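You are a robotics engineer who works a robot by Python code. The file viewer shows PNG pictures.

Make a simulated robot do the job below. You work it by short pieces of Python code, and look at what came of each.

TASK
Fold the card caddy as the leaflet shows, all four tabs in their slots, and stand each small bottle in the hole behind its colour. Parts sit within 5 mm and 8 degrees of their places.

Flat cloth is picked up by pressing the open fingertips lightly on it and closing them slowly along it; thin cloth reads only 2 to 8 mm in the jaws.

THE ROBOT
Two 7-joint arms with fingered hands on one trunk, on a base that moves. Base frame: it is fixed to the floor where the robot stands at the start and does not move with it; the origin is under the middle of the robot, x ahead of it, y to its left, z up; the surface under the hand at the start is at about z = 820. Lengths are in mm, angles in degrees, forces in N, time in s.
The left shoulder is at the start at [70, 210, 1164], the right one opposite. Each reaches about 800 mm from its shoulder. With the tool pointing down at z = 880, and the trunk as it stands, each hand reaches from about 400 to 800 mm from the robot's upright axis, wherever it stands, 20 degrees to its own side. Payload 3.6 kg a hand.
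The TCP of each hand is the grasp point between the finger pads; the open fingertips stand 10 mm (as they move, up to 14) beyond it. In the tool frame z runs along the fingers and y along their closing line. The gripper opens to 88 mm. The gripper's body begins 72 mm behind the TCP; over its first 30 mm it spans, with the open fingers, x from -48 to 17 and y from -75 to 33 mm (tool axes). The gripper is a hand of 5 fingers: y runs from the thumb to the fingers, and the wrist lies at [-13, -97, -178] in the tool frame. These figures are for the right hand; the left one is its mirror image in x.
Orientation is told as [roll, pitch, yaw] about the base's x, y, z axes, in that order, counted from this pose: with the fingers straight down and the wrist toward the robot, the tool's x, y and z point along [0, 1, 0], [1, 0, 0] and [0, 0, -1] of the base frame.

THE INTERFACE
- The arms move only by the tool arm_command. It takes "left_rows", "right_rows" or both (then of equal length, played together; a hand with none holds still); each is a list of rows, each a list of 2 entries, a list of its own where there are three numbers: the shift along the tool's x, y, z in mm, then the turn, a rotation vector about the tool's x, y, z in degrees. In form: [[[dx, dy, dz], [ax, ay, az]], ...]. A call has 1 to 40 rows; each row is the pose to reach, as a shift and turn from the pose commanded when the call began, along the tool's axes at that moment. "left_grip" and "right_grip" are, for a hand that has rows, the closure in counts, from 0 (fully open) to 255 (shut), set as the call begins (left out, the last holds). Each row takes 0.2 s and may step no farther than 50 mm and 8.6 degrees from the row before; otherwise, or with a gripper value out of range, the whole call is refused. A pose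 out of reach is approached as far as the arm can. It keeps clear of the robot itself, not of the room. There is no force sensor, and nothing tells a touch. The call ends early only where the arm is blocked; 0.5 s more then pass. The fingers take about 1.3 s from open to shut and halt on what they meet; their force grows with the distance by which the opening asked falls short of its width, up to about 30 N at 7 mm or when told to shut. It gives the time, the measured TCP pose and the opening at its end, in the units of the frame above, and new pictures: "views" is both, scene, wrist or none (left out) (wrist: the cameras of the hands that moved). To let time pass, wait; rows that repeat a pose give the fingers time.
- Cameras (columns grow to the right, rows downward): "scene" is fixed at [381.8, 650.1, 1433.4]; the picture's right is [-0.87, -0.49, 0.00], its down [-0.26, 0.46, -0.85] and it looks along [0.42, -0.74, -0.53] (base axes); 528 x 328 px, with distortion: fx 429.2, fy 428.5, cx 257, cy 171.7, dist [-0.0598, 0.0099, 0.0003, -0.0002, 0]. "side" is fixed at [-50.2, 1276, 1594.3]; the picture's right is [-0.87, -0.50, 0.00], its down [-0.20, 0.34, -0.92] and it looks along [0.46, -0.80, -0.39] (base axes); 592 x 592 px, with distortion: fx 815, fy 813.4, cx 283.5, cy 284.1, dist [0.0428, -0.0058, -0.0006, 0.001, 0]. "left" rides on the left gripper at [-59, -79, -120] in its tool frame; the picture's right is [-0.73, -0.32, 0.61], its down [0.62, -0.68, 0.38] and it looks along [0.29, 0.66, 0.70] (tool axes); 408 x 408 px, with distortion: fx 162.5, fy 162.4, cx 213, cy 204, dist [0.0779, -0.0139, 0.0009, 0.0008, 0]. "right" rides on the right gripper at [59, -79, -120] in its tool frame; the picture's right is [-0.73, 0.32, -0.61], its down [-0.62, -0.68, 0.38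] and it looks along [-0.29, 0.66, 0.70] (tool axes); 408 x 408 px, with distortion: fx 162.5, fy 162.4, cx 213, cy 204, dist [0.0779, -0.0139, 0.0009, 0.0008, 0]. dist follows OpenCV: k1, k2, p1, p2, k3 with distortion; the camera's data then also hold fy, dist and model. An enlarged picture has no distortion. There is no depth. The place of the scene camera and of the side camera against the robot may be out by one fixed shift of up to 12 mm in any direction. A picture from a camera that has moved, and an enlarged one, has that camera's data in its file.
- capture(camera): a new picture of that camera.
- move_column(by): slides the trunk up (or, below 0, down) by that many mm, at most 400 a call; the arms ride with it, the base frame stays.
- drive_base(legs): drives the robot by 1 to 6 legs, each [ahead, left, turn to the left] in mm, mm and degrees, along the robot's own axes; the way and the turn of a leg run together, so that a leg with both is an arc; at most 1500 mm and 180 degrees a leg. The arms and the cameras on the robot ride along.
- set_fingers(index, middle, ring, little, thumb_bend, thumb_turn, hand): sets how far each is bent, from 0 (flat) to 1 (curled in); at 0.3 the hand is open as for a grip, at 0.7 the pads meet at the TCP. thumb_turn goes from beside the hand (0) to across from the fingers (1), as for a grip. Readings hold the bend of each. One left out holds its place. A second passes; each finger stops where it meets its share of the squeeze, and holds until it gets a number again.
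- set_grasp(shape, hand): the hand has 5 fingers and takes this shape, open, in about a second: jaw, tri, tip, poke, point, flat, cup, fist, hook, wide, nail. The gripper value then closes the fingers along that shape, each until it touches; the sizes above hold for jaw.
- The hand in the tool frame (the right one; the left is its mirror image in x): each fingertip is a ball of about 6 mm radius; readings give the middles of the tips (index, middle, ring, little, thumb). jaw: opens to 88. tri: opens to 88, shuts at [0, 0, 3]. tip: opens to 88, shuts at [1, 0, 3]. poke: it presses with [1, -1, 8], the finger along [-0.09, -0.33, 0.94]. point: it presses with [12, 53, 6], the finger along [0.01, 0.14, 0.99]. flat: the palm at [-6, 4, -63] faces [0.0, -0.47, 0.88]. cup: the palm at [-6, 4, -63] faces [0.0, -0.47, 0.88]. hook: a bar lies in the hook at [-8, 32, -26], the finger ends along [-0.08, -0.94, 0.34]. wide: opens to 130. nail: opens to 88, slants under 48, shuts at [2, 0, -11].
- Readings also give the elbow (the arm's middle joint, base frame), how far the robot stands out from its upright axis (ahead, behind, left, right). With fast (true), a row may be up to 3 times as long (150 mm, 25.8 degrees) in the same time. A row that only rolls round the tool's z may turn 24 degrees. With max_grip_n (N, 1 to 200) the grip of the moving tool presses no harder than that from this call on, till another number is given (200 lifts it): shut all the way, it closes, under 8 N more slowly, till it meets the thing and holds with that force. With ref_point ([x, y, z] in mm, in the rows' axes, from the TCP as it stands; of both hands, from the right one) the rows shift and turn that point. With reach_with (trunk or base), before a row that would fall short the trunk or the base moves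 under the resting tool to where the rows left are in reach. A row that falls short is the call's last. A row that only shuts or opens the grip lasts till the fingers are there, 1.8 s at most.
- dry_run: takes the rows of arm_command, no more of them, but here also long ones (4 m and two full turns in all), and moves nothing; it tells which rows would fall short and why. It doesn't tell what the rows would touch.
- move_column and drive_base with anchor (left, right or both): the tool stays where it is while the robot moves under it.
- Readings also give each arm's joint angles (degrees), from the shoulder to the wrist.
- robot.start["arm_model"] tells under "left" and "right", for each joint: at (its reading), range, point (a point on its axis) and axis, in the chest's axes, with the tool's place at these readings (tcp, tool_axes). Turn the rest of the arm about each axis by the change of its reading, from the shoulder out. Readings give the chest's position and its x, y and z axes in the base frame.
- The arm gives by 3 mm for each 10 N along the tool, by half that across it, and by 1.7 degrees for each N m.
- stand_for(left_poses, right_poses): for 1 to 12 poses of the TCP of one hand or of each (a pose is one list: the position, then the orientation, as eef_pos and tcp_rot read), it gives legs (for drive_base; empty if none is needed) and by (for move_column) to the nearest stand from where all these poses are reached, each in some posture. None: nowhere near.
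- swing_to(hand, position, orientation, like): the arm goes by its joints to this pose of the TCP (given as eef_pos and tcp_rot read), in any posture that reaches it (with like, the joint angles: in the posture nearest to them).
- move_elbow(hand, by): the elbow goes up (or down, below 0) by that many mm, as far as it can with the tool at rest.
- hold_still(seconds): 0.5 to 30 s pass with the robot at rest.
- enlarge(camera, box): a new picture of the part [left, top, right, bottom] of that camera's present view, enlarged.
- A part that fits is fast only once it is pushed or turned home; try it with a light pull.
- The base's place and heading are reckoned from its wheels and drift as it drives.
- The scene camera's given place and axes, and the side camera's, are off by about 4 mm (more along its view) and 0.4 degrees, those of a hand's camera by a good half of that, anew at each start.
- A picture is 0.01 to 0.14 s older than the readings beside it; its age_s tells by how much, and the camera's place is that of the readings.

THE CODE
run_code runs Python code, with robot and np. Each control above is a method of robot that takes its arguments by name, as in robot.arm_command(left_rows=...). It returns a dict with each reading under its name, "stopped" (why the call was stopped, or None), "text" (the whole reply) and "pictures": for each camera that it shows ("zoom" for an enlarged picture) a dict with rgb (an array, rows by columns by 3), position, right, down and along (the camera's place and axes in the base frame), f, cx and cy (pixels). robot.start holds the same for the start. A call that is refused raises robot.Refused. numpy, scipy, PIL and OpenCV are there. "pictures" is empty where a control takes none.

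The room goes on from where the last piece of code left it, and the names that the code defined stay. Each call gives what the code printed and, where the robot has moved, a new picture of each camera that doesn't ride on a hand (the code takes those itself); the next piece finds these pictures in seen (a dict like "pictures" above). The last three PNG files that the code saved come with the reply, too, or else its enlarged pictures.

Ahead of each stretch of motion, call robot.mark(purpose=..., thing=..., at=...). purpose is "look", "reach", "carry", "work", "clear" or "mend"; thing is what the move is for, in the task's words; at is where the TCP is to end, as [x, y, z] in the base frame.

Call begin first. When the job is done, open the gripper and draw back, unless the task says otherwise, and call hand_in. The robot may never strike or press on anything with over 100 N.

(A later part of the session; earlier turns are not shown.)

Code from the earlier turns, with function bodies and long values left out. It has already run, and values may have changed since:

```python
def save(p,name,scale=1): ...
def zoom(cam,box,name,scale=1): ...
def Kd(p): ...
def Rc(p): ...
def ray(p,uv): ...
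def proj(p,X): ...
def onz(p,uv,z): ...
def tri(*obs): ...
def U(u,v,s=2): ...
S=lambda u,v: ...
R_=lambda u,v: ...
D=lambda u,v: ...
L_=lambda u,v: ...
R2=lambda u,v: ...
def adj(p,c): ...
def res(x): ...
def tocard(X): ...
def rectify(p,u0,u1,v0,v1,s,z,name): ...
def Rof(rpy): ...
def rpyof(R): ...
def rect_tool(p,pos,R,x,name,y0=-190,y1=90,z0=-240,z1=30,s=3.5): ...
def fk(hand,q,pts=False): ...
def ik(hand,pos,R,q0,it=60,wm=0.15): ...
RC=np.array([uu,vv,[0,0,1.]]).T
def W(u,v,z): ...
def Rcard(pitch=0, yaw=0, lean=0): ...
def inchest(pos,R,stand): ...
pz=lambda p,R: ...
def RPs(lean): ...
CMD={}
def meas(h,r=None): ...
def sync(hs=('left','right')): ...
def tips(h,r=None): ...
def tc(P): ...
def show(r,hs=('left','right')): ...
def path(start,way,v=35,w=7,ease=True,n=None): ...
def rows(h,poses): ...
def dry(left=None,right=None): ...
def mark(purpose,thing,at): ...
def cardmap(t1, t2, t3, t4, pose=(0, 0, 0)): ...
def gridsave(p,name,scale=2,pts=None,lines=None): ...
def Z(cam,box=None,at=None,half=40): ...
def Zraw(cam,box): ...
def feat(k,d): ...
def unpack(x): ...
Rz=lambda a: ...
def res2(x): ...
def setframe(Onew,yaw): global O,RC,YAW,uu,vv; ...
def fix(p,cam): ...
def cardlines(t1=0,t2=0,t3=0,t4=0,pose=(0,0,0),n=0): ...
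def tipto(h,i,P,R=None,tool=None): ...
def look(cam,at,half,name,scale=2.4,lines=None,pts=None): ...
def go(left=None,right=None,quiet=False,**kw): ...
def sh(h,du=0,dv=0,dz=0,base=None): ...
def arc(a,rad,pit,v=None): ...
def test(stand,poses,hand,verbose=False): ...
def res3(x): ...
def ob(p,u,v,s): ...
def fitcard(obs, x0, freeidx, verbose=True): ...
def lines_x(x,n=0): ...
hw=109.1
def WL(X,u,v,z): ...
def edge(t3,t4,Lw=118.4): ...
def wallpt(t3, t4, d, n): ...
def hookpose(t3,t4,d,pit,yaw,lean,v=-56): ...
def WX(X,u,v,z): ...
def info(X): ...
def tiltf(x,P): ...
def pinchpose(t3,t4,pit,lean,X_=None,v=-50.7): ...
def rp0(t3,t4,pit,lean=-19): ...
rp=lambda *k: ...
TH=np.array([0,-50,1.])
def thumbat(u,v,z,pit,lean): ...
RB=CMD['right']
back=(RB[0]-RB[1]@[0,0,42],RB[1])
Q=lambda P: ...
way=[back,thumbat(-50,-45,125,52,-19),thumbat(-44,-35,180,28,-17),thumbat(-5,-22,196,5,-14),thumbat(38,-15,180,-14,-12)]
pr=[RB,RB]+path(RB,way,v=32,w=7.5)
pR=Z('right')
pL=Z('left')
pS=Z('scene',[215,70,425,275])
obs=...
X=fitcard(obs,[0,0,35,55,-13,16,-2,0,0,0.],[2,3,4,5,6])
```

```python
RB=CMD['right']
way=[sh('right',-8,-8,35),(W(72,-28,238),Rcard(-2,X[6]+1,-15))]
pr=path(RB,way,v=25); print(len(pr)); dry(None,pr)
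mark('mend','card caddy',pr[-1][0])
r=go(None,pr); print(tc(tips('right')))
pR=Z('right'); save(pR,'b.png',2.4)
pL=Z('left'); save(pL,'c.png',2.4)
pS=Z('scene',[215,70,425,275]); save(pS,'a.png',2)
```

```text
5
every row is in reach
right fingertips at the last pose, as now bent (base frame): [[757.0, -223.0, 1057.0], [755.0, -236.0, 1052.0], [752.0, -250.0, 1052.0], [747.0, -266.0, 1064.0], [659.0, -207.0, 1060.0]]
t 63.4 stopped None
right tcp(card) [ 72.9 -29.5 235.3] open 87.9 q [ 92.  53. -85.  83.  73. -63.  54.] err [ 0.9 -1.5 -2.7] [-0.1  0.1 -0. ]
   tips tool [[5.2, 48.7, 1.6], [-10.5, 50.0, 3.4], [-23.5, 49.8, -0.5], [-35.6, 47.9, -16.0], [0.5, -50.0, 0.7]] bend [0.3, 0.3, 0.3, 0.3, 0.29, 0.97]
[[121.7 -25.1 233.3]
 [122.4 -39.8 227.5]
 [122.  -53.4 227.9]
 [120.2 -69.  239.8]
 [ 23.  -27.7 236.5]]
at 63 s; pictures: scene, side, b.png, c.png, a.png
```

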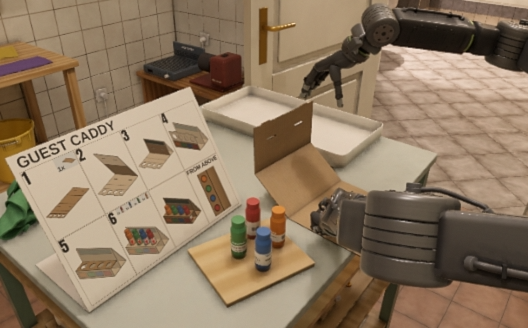

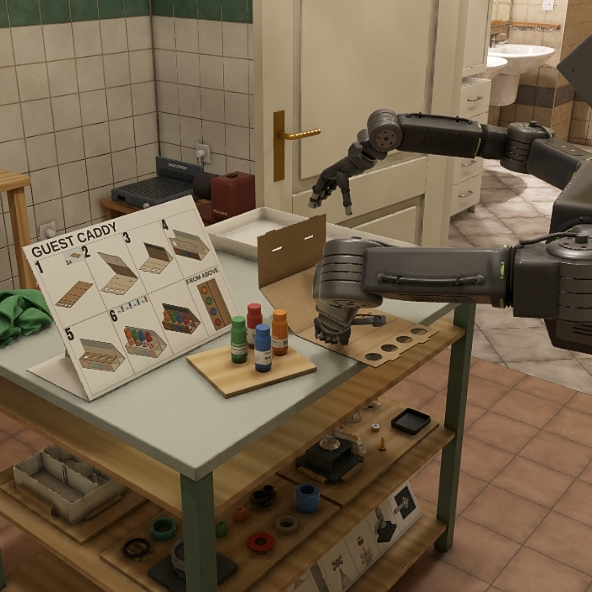

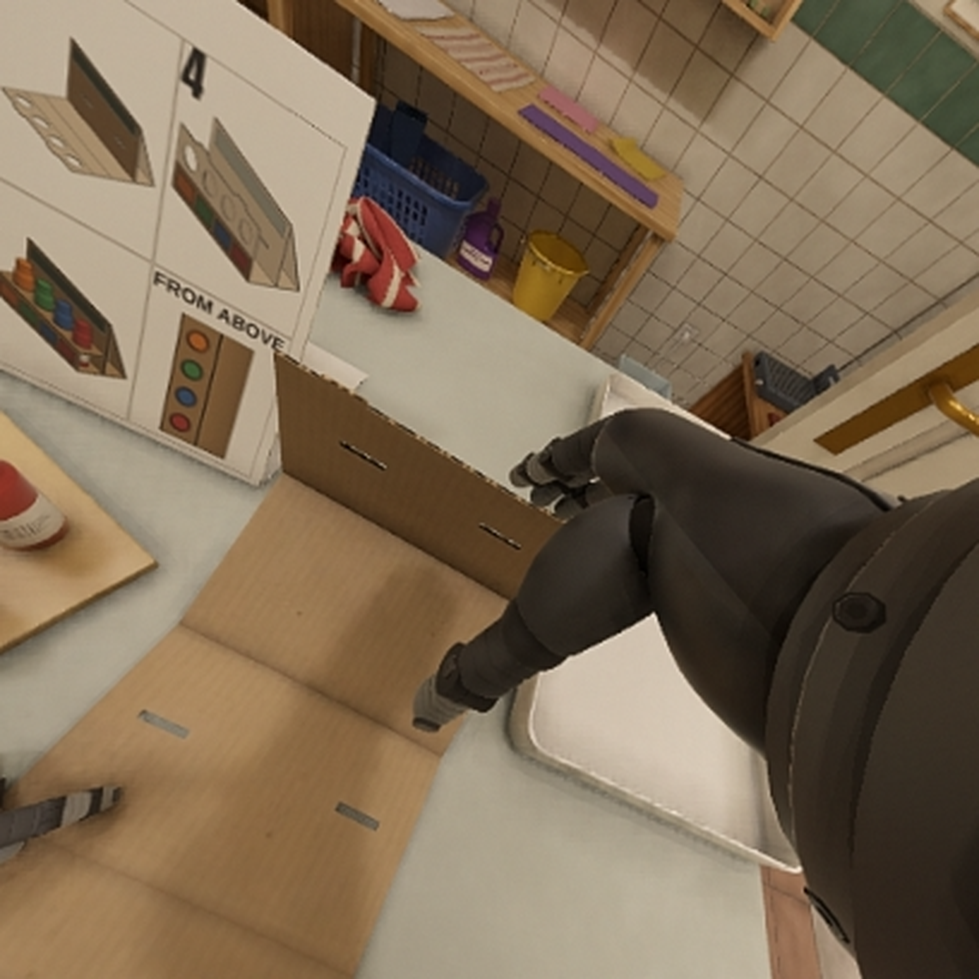

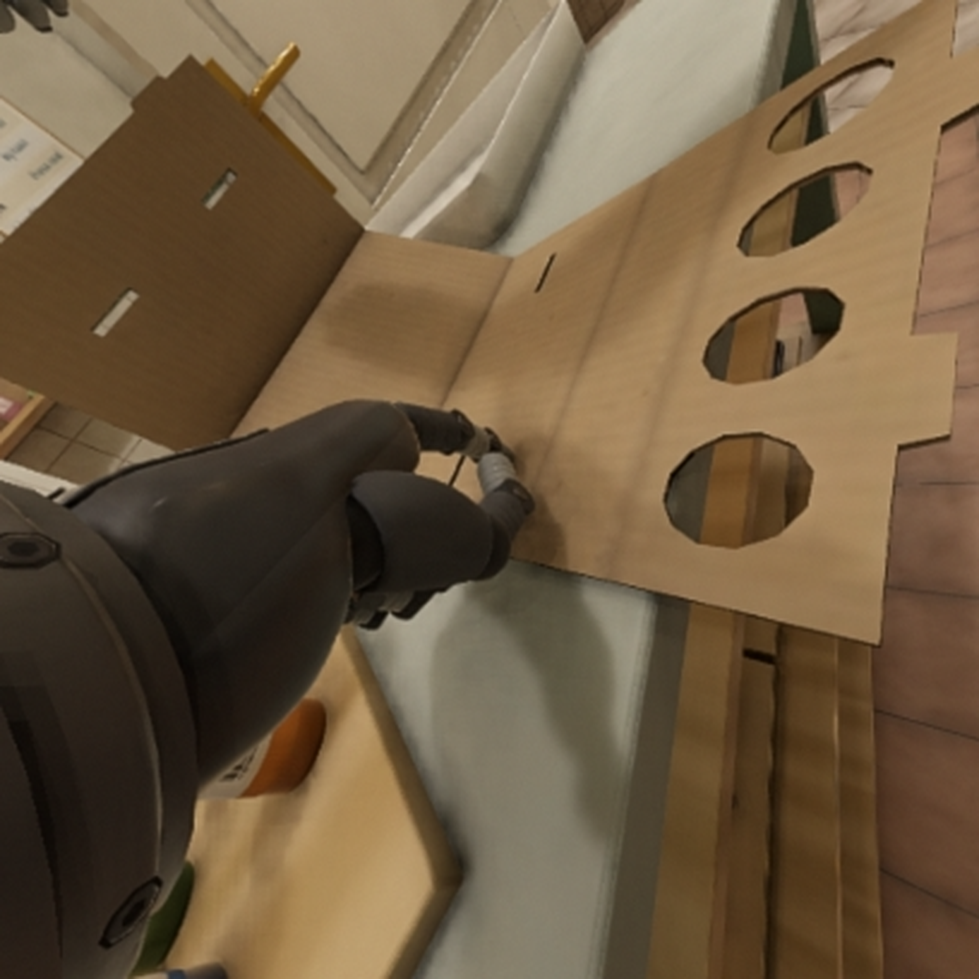

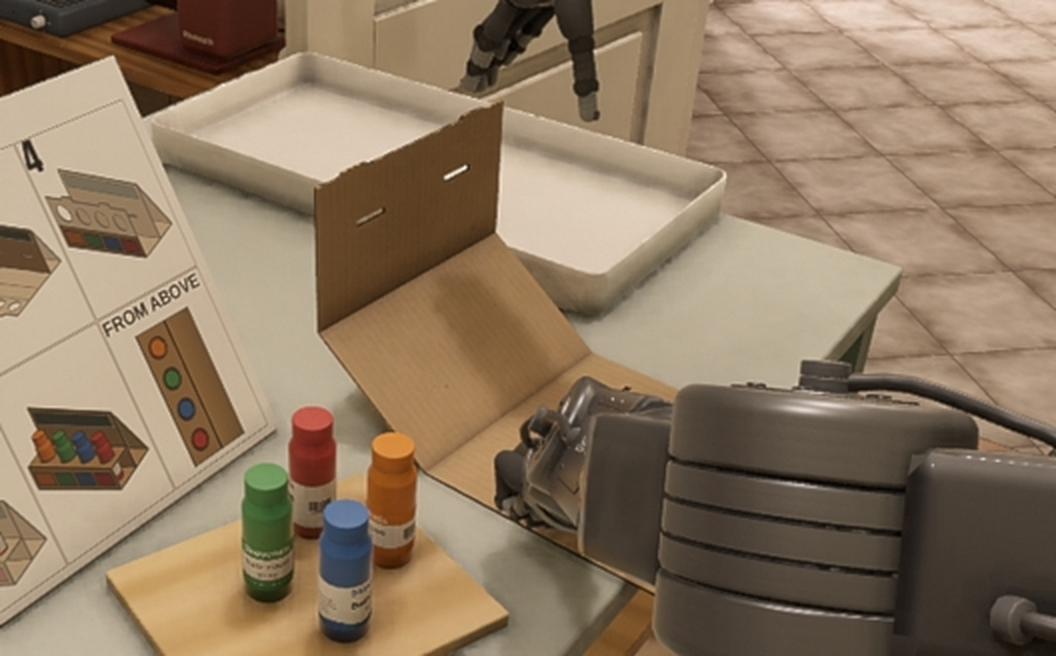

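```python
PD=22.
def rp(t3,t4,pit,lean=-19):
    e=wallpt(t3,t4,PD,-1.5); return (WX(X,e[0],-52,e[1]),Rcard(pit,X[6]+1,lean))
P0=rp(34.9,53.6,4); print(tc(P0[0]))
pre=path(CMD['right'],[(P0[0]+RC@[-12,2,42],Rcard(2,X[6]+1,-18)),P0],v=28)
KEY=[(48,60,18),(60,74,41),(67,89,61),(70,101,72)]
way=[rp(*k) for k in KEY]; print([tc(p).round() for p,_ in way],[tc(p+R@[-13,-97,-178]).round() for p,R in way])
pr=path(P0,way,v=28,w=6.5); print(len(pre),len(pr)); d_=dry(None,pre+pr)
if 'every row' in d_['text']:
    mark('reach','card caddy',P0[0])
    r=go(None,pre,right_grip=130)
    pR=Z('right'); gridsave(pR,'b.png',2.4,lines=lines_x(X),pts=tips('right'))
    print(tc(tips('right'))); info(X)
```

```text
[141.8 -41.8 170. ]
[array([ 90., -40., 187.]), array([ 31., -38., 180.]), array([ -4., -36., 157.]), array([-17., -36., 135.])] [array([ -55., -107.,  313.]), array([-151., -104.,  241.]), array([-196., -102.,  152.]), array([-205., -102.,   94.])]
5 14
every row is in reach
right fingertips at the last pose, as now bent (base frame): [[635.0, -206.0, 1003.0], [638.0, -221.0, 1002.0], [637.0, -234.0, 1002.0], [622.0, -249.0, 1003.0], [605.0, -205.0, 909.0]]
t 64.9 stopped None
right tcp(card) [144.3 -42.7 171.3] open 42.6 q [ 84.  46. -85.  64.  75. -45.  44.] err [ 2.5 -0.9  1.3] [ 0.   0.1 -0.2]
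   tips tool [[4.9, 28.1, 2.6], [-9.9, 26.8, 3.1], [-22.9, 27.2, 0.1], [-34.5, 28.6, -10.6], [-0.1, -27.7, 2.4]] bend [0.5, 0.51, 0.5, 0.5, 0.5, 1.0]
[[172.5 -38.  172.3]
 [171.2 -51.8 166.9]
 [171.4 -65.  165.6]
 [172.  -79.5 172. ]
 [116.8 -41.4 167.1]]
edge [142.4 -43.9 192. ] c4 [139.9 -43.8  74.8] c3 [ 39.7 123.3   0. ] [ 31.2 -94.7   0. ] c2 [-67.8 127.5   0. ] [-76.2 -90.5   0. ]
left tip on base [-37.7  64.5   4.9] right tcp on wall [277.2 -52.8  -2.4] tips [array([279. , -46.9, -30.3]), array([273.6, -60.8, -29.7]), array([272.2, -74. , -30.4]), array([272.3, -52.5,  25. ])]
at 65 s; pictures: scene, side, b.png
```

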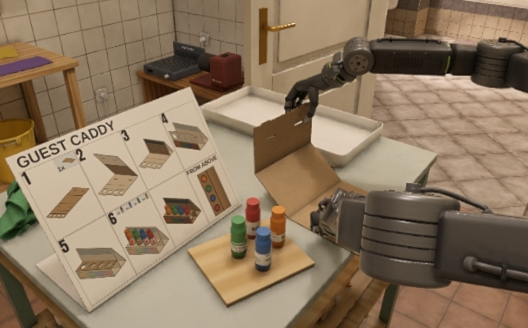

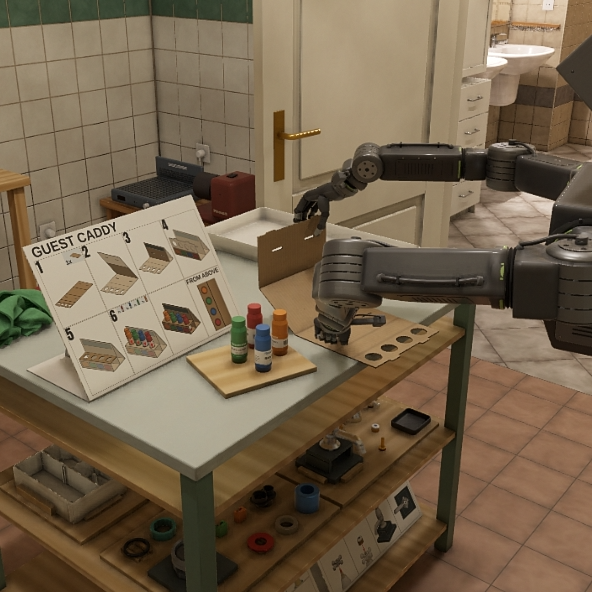

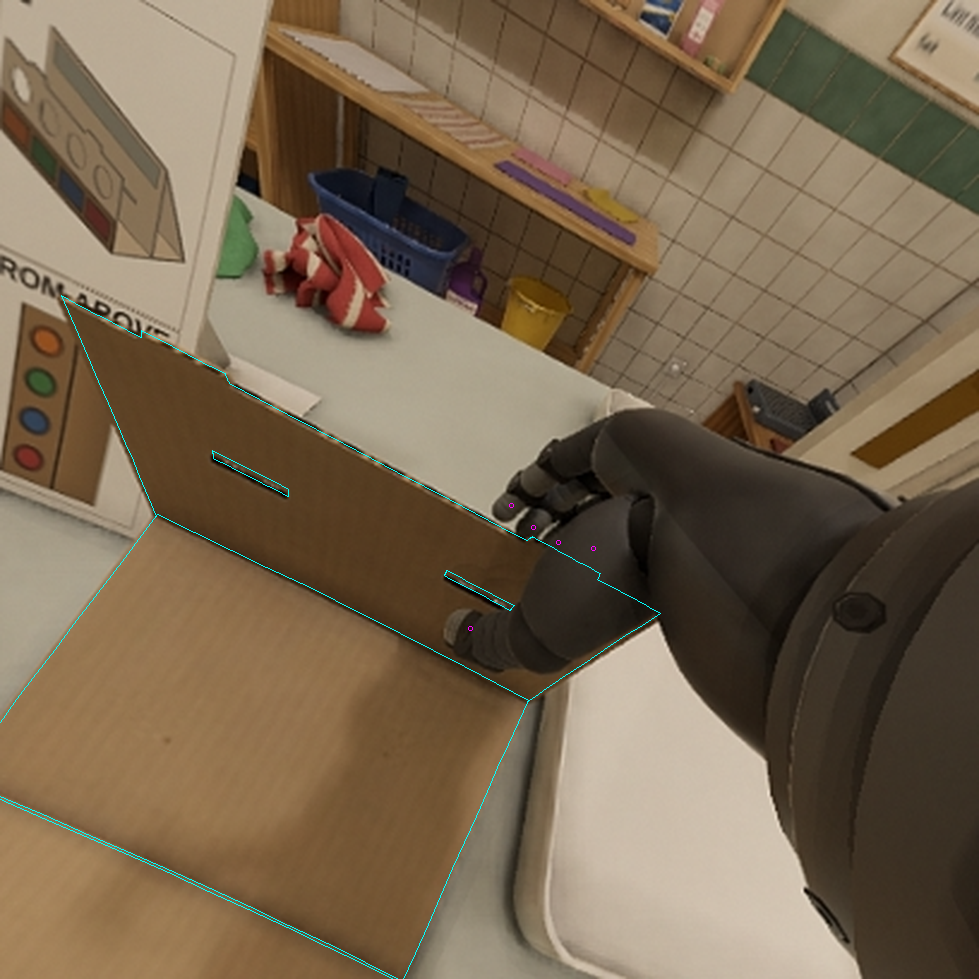

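```python
mark('work','card caddy',pr[-1][0])
r=go(None,[CMD['right']],right_grip=255,max_grip_n=14)
if r['right_opening']<5:
    r=go(None,pr); print(tc(tips('left'))[0])
    Xp=X.copy(); Xp[2:4]=70,101
    pR=Z('right'); gridsave(pR,'b.png',2.4,lines=lines_x(Xp))
    pL=Z('left'); gridsave(pL,'c.png',2.4,lines=lines_x(Xp))
    pS=Z('scene',[215,70,425,275]); gridsave(pS,'a.png',2,lines=lines_x(Xp))
```

```text
t 67.6 stopped None
right tcp(card) [144.1 -43.  171.5] open 0.1 q [ 84.  46. -85.  64.  75. -45.  44.] err [ 2.3 -1.1  1.5] [ 0.1 -0.  -0.2]
   tips tool [[7.0, 0.2, 2.3], [-8.9, 0.6, 3.0], [-23.2, 0.1, 1.1], [-35.1, 0.3, -10.7], [1.1, -9.6, 1.4]] bend [0.71, 0.72, 0.71, 0.72, 0.67, 1.0]
t 71.0 stopped None
right tcp(card) [-17.1 -35.6 139.4] open 0.1 q [ 40.  63. -81. 108. -73. -67. 138.] err [0.1 0.  4. ] [ 0.  -0.4  0.4]
   tips tool [[4.3, -0.4, 1.6], [-8.9, 0.8, 2.8], [-24.6, 1.0, 1.1], [-36.3, 0.8, -10.7], [-1.6, -11.6, 3.5]] bend [0.71, 0.71, 0.71, 0.72, 0.66, 1.0]
[-48.6  83.7   5.1]
at 71 s; pictures: scene, side, b.png, c.png, a.png
```

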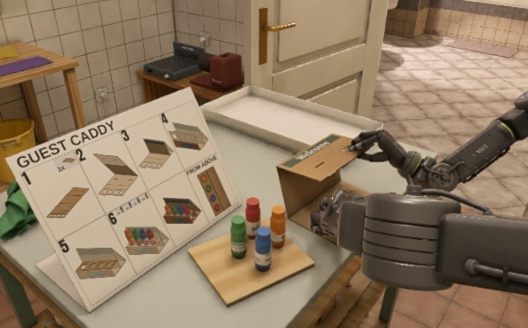

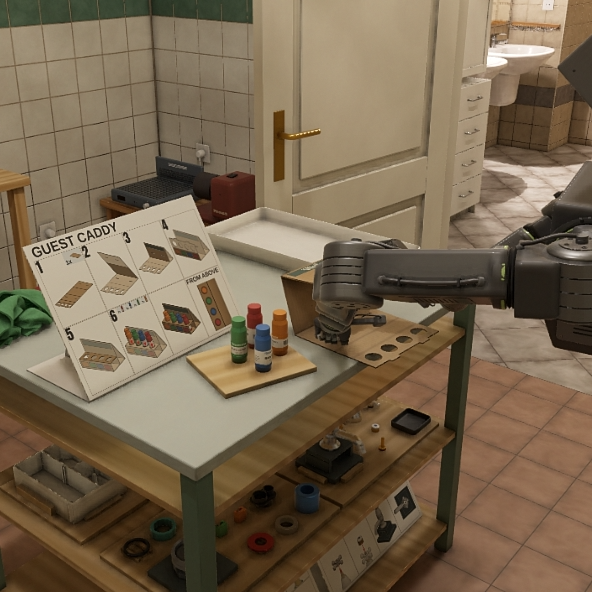

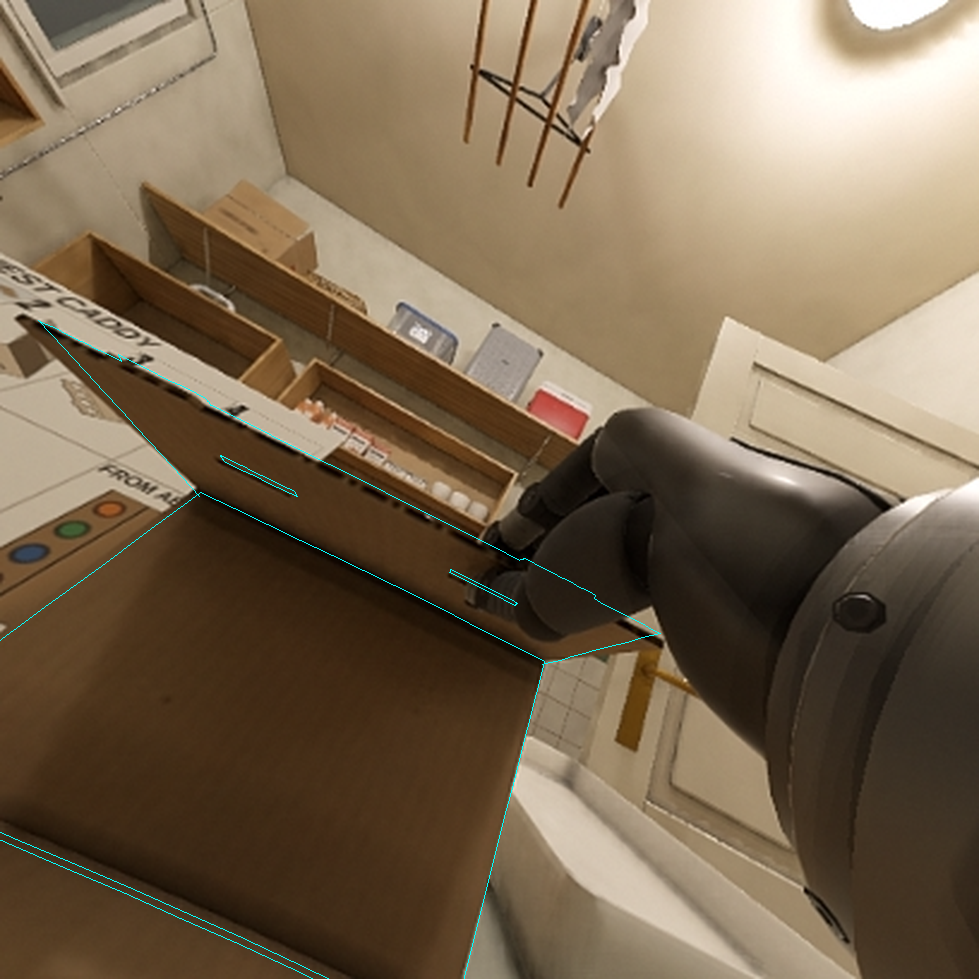

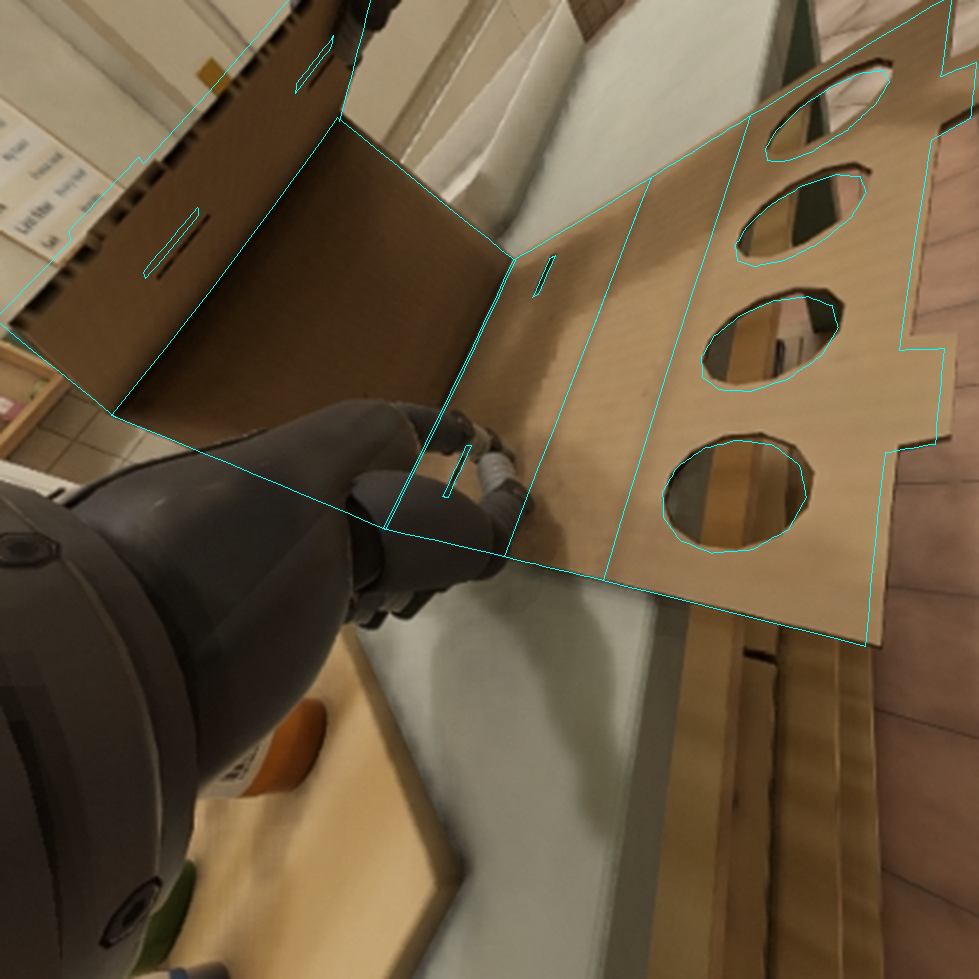

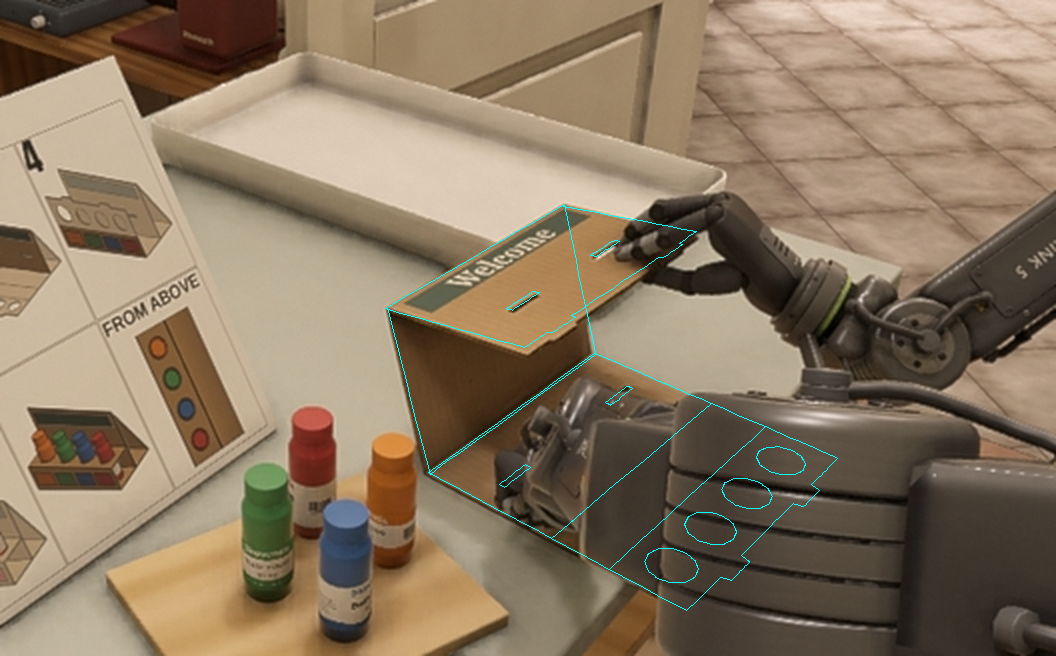

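```python
LT=np.array([-11.5,51.5,1.])
e=wallpt(70,102,23,7.6); Ptop=WX(X,e[0],82,e[1]); print(tc(Ptop))
RL=CMD['left'][1]
way=[tipto('left',0,W(-60,88,30),RL,LT),tipto('left',0,W(-64,96,125),RL,LT),tipto('left',0,W(-46,98,160),RL,LT),tipto('left',0,Ptop+[0,0,14],RL,LT),tipto('left',0,Ptop,RL,LT)]
pl=path(CMD['left'],way,v=28); print(len(pl),[tc(p+R@LT).round() for p,R in pl]); d_=dry(pl,None)
if 'every row' in d_['text']:
    mark('reach','card caddy',pl[-1][0])
    r=go(pl,None); print(tc(tips('left'))[0])
    pL=Z('left'); gridsave(pL,'c.png',2.4,lines=lines_x(Xp),pts=tips('left')[:1])
    pR=Z('right'); gridsave(pR,'b.png',2.4,lines=lines_x(Xp),pts=tips('left')[:1])
```

```text
[-10.   98.1 142.6]
10 [array([-57.,  86.,  16.]), array([-60.,  89.,  35.]), array([-62.,  91.,  57.]), array([-63.,  94.,  82.]), array([-64.,  96., 108.]), array([-63.,  96., 133.]), array([-51.,  98., 158.]), array([-29.,  98., 159.]), array([-10.,  98., 157.]), array([-10.,  98., 143.])]
every row is in reach
left fingertips at the last pose, as now bent (base frame): [[652.0, -78.0, 966.0], [634.0, -16.0, 1008.0], [644.0, -6.0, 1012.0], [652.0, -1.0, 1016.0], [634.0, -57.0, 986.0]]
t 73.7 stopped None
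left tcp(card) [-37.8 142.7 139.4] open 80.6 q [  96.   13. -108.   78.   96.  -32.    5.] err [-0.1 -0.2  1. ] [0.1 0.1 0.1]
   tips tool [[-10.8, 53.0, -0.5], [7.7, -5.8, -48.8], [21.2, -8.4, -51.6], [30.7, -7.9, -55.5], [-14.3, 25.7, -23.3]] bend [0.29, 1.0, 1.0, 1.0, 0.99, 0.87]
[ -8.6  97.5 145.1]
at 74 s; pictures: scene, side, c.png, b.png
```

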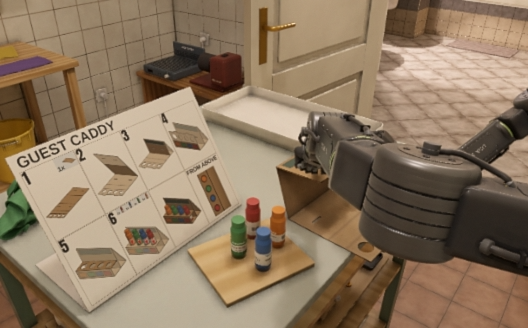

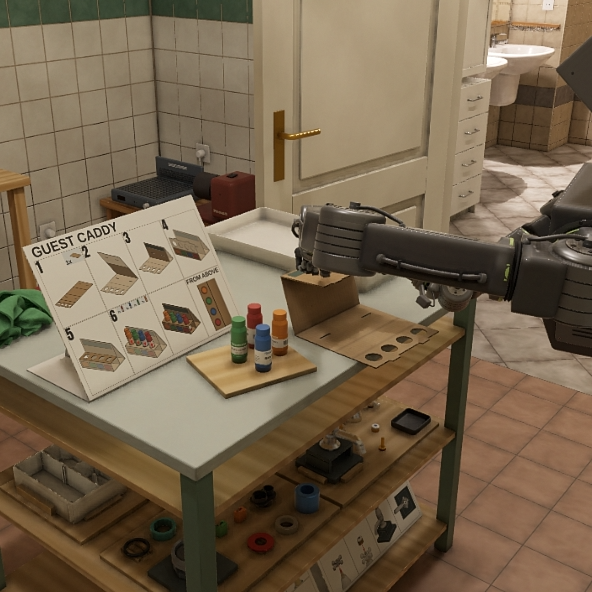

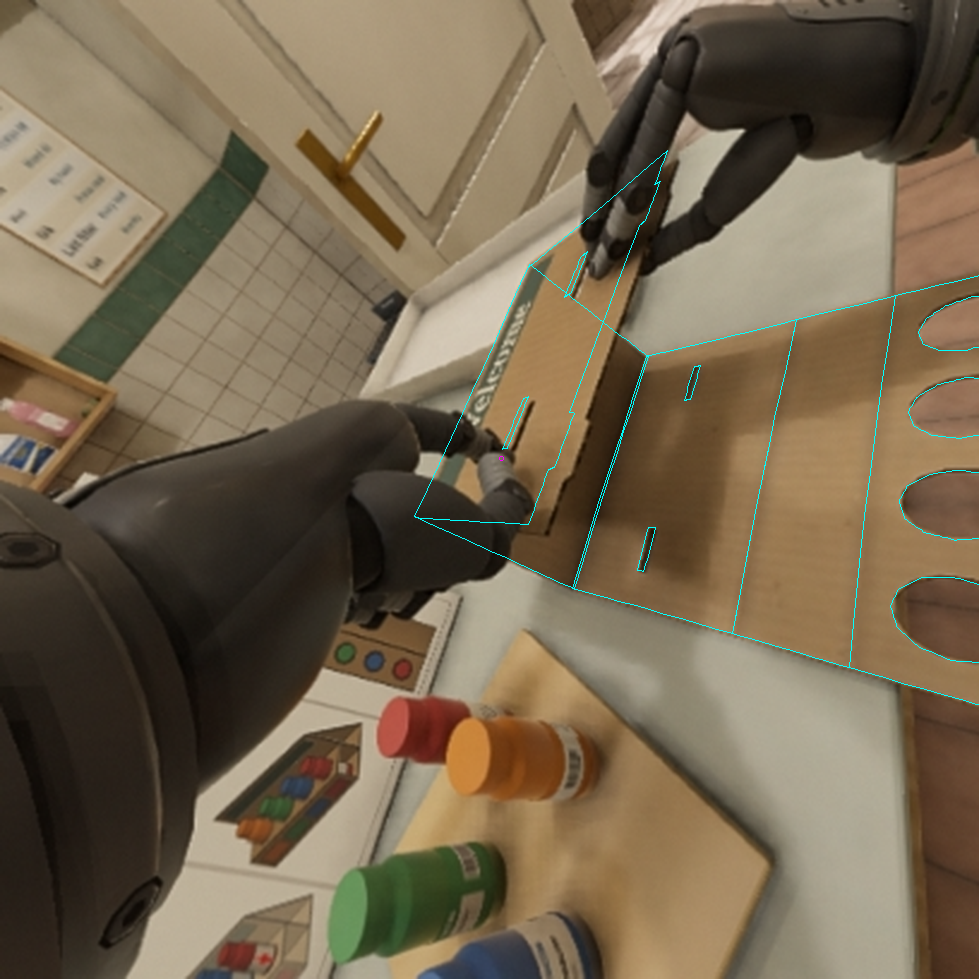

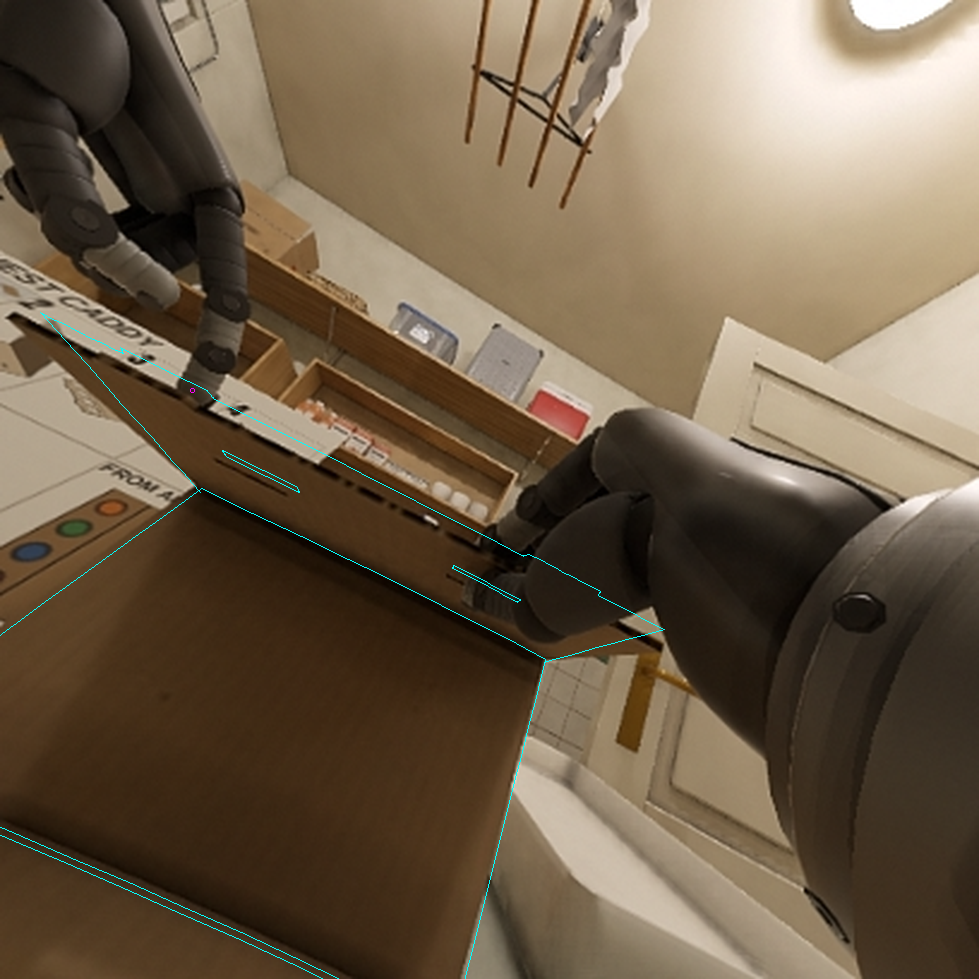

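```python
RB=CMD['right']
back=(RB[0]-RB[1]@[0,0,36],RB[1])
way=[back,thumbat(-62,-52,135,52,-19),thumbat(-50,-42,168,28,-17),thumbat(-15,-30,176,5,-14),thumbat(22,-25,163,-15,-12)]
pr=[RB,RB]+path(RB,way,v=32,w=7.5); print(len(pr))
pl=[sh('left',dz=-5),sh('left',dz=-7),sh('left',dz=-10),sh('left',dz=-13)]
d_=dry(pl,pr)
if 'every row' in d_['text']:
    mark('reach','card caddy',pr[-1][0])
    r=go(pl,pr,right_grip=0); print(tc(tips('left'))[0],tc(tips('right')))
    pR=Z('right'); save(pR,'b.png',2.4)
    pL=Z('left'); save(pL,'c.png',2.4)
    pD=Z('side',[255,210,455,390]); save(pD,'a.png',1.6)
```

```text
18
every row is in reach
left fingertips at the last pose, as now bent (base frame): [[653.0, -79.0, 953.0], [634.0, -15.0, 995.0], [644.0, -6.0, 999.0], [652.0, 0.0, 1003.0], [634.0, -57.0, 973.0]]
right fingertips at the last pose, as now bent (base frame): [[696.0, -191.0, 972.0], [693.0, -206.0, 968.0], [690.0, -221.0, 968.0], [690.0, -235.0, 975.0], [684.0, -195.0, 973.0]]
t 77.9 stopped None
left tcp(card) [-35.3 142.2 126.9] open 80.6 q [  94.   12. -109.   76.   94.  -31.    5.] err [ 2.3 -0.7  1.5] [-0.1 -0.1 -0.1]
   tips tool [[-11.3, 52.6, 0.3], [7.7, -5.8, -48.8], [21.2, -8.4, -51.6], [30.7, -7.9, -55.5], [-14.3, 25.7, -23.3]] bend [0.29, 1.0, 1.0, 1.0, 0.99, 0.87]
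right tcp(card) [ 55.7 -10.5 151.2] open 82.9 q [ 79.  45. -75.  75.  72. -71.  50.] err [-0.8  0.3  0.2] [0.2 0.3 0.1]
   tips tool [[4.6, 49.7, 2.9], [-8.8, 50.3, 4.5], [-22.9, 51.2, -1.0], [-35.9, 48.6, -16.2], [0.2, -50.8, 0.8]] bend [0.3, 0.3, 0.3, 0.3, 0.34, 0.97]
[ -6.9  96.8 131.9] [[103.2  -6.3 136.3]
 [102.4 -19.  131.9]
 [103.6 -34.  133.9]
 [104.  -49.9 146.3]
 [  6.5  -9.3 163.9]]
at 78 s; pictures: scene, side, b.png, c.png, a.png
```

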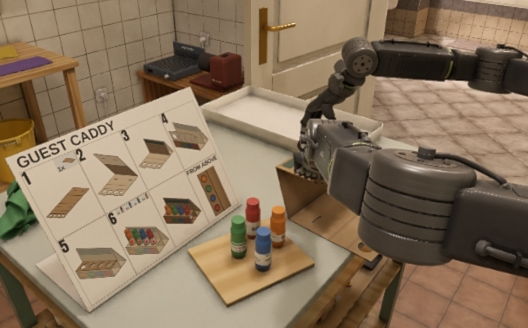

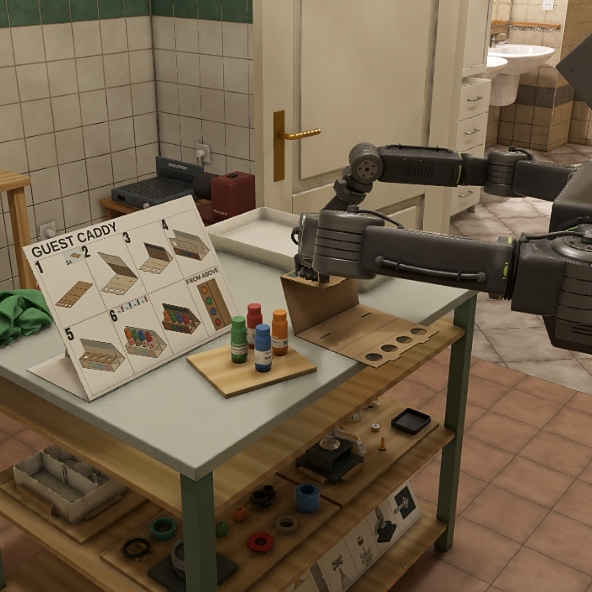

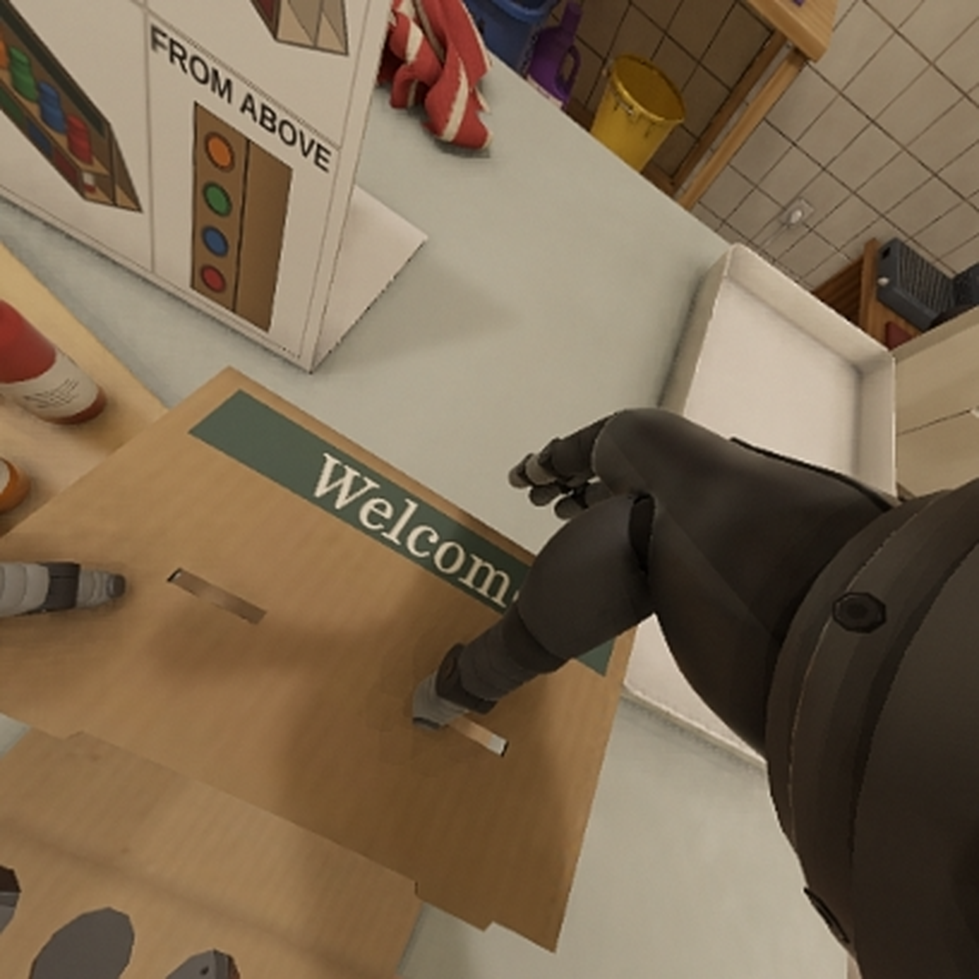

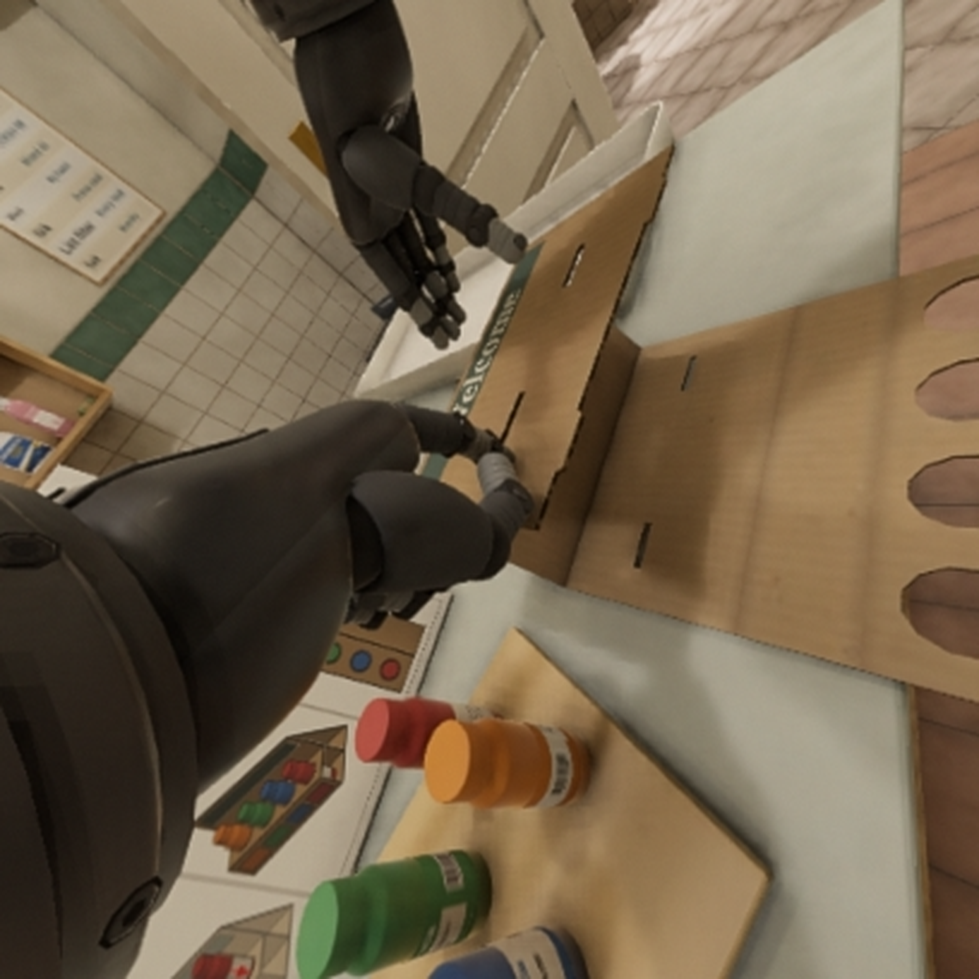

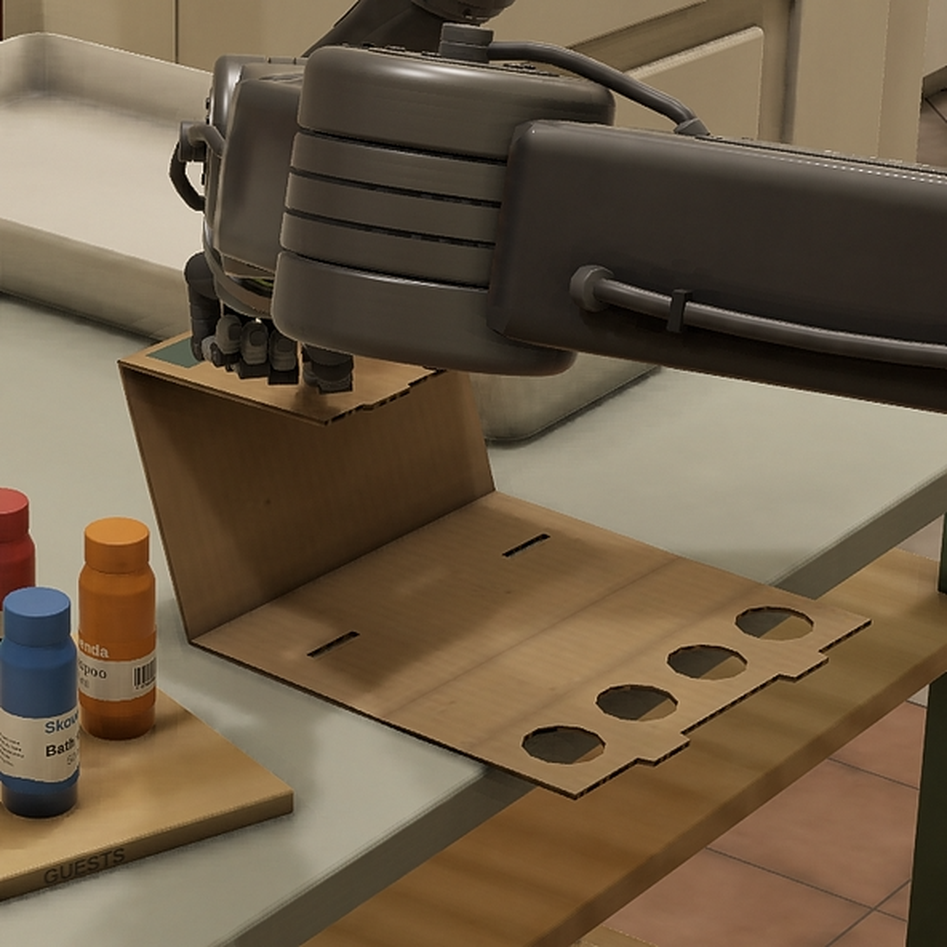

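```python
T=-2.7
obs=[(*ob(pD,189,641,1.6),(48.5,hw)),(*ob(pD,495,489,1.6),(48.5,-hw)),(*ob(pD,334,644,1.6),(0,69.8)),(*ob(pD,526,545,1.6),(0,-69.8)),(*ob(pD,577,795,1.6),(-162.9,hw)),(*ob(pD,872,621,1.6),(-162.9,-hw)),(*ob(pD,326,421,1.6),(297.9,hw,T)),(*ob(pD,118,361,1.6),(179.6,hw,T)),
(*ob(pR,229,366,2.4),(179.6,hw,T)),(*ob(pR,555,952,2.4),(297.9,-hw,T)),(*ob(pR,217,596,2.4),(255.4,51.8,T)),(*ob(pR,485,930,2.4),(301.3,-83,T)),(*ob(pR,78,731,2.4),(297.9,55.4,T)),
(*ob(pL,689,373,2.4),(0,-69.8)),(*ob(pL,643,545,2.4),(0,69.8)),(*ob(pL,641,348,2.4),(48.5,-hw)),(*ob(pL,566,586,2.4),(48.5,hw)),(*ob(pL,575,264,2.4),(255.4,-51.8,T)),(*ob(pL,671,145,2.4),(297.9,-hw,T))]
X=fitcard(obs,[0,0,70,108,-13,16,-2,0,0,0.],[2,3,4,5,6]); info(X)
def apex(t3): return np.array([48.5+131*np.cos(np.radians(t3)),-1.35+131*np.sin(np.radians(t3))])
def handon(t3,ya,h,pit,lean=-12,v=-25):
    # pose that puts the ridge at tool y=ya, h mm behind the TCP
    p=np.radians(pit); yv=np.array([np.cos(p),np.sin(p)]); zv=np.array([np.sin(p),-np.cos(p)])
    t=apex(t3)-ya*yv+h*zv; return (WX(X,t[0],v,t[1]),Rcard(pit,X[6],lean))
def t4of(t3,P):
    # wall angle when its outer face touches a fingertip centred at P
    q=Rz(X[6]).T@(tc(P)-[X[4],X[5],0]); d=q[[0,2]]-apex(t3); L=np.linalg.norm(d)
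    return (np.degrees(np.arctan2(d[1],d[0]))%360)+np.degrees(np.arcsin(7.4/L))-t3,L
for t3,ya,h,pit in[(70,36,30,-15),(72,35,34,-12),(74,34,36,-8),(76,34,38,-5)]:
    P=handon(t3,ya,h,pit); print(tc(P[0]),t4of(t3,P[0]+P[1]@TH))
```

```text
t1,t2,t3,t4,u,v,yaw,tilt,dz [  0.    0.   70.9 106.2 -12.7  17.5  -1.5   0.    0.    0. ] res mm [2.3 0.9 0.3 0.5 0.4 0.8 2.1 2.5 0.3 0.5 0.5 0.9 0.6 3.  2.  2.8 2.4 1.6 1. ]
edge [-41.  -35.8 127.1] c4 [ 76.  -38.9 122.9] c3 [ 38.7 125.2   0. ] [ 32.9 -92.9   0. ] c2 [-68.7 128.1   0. ] [-74.5 -90.    0. ]
left tip on base [  3.7  79.4 131.9] right tcp on wall [203.3 -26.2 -28.9] tips [array([155.2, -20.7, -16.4]), array([155.4, -33.4, -12. ]), array([153.9, -48.4, -14.2]), array([253. , -26.2, -39.1])]
[ 37.4  -8.9 102.1] (np.float64(119.4530191817176), np.float64(91.40922069885978))
[34.3 -8.8 97.3] (np.float64(122.98534416179325), np.float64(91.91556347854652))
[32.6 -8.7 93.7] (np.float64(126.3845555567419), np.float64(91.77899214952001))
[29.7 -8.7 90.9] (np.float64(128.4759617897824), np.float64(92.60289407132264))
at 78 s; pictures: none, as the robot has not moved
```

```python
P=handon(72,35,34,-12)
pr=path(CMD['right'],[(P[0]+RC@[11,0,28],Rcard(-14,X[6],-12)),P],n=5)
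LBp=WX(X,-40,88,3.0)
way=[tipto('left',0,W(-45,102,136),RL,LT),tipto('left',0,W(-66,106,100),RL,LT),tipto('left',0,LBp+RC@[-6,0,25],RL,LT),tipto('left',0,LBp+[0,0,6],RL,LT)]
pl=[CMD['left']]*4+path(CMD['left'],way,v=30)+[tipto('left',0,LBp,RL,LT)]
d_=dry(pl,pr)
if 'every row' in d_['text']:
    mark('reach','card caddy',P[0])
    r=go(pl,pr); print(tc(tips('left'))[0],tc(tips('right')))
    Xp=X.copy(); Xp[2:4]=74,121
    pR=Z('right'); gridsave(pR,'b.png',2.4,lines=lines_x(Xp,-2.7))
    pL=Z('left'); gridsave(pL,'c.png',2.4,lines=lines_x(Xp))
    pS=Z('scene',[245,110,385,250]); gridsave(pS,'a.png',2,lines=lines_x(Xp))
```

```text
every row is in reach
left fingertips at the last pose, as now bent (base frame): [[615.0, -62.0, 827.0], [596.0, 0.0, 868.0], [606.0, 10.0, 872.0], [614.0, 15.0, 876.0], [596.0, -41.0, 847.0]]
right fingertips at the last pose, as now bent (base frame): [[723.0, -197.0, 907.0], [720.0, -210.0, 903.0], [718.0, -225.0, 903.0], [714.0, -240.0, 917.0], [627.0, -181.0, 928.0]]
t 81.3 stopped None
left tcp(card) [-78.6 151.4  -0. ] open 0.0 q [  83.   13. -119.   78.   72.  -18.   23.] err [-0.6  0.2  1.1] [ 0.   0.  -0.1]
   tips tool [[-11.7, 53.8, -1.2], [7.7, -5.8, -48.8], [21.2, -8.4, -51.6], [30.7, -7.9, -55.5], [-14.3, 25.7, -23.3]] bend [0.28, 1.0, 1.0, 1.0, 0.99, 0.87]
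right tcp(card) [34.7 -6.7 96.9] open 86.0 q [ 72.  49. -77.  84.  65. -64.  58.] err [ 0.4  2.1 -0.4] [ 0.2  0.3 -0.2]
   tips tool [[4.6, 49.7, 2.9], [-8.8, 50.3, 4.5], [-22.9, 51.2, -1.0], [-35.9, 48.6, -16.2], [0.2, -50.8, 0.8]] bend [0.3, 0.3, 0.3, 0.3, 0.31, 0.97]
[-49.7 105.    6.5] [[ 83.   -2.9  84.5]
 [ 82.3 -15.7  80. ]
 [ 83.3 -30.7  82.2]
 [ 82.8 -46.6  94.6]
 [-15.   -4.9 107. ]]
at 81 s; pictures: scene, side, b.png, c.png, a.png
```

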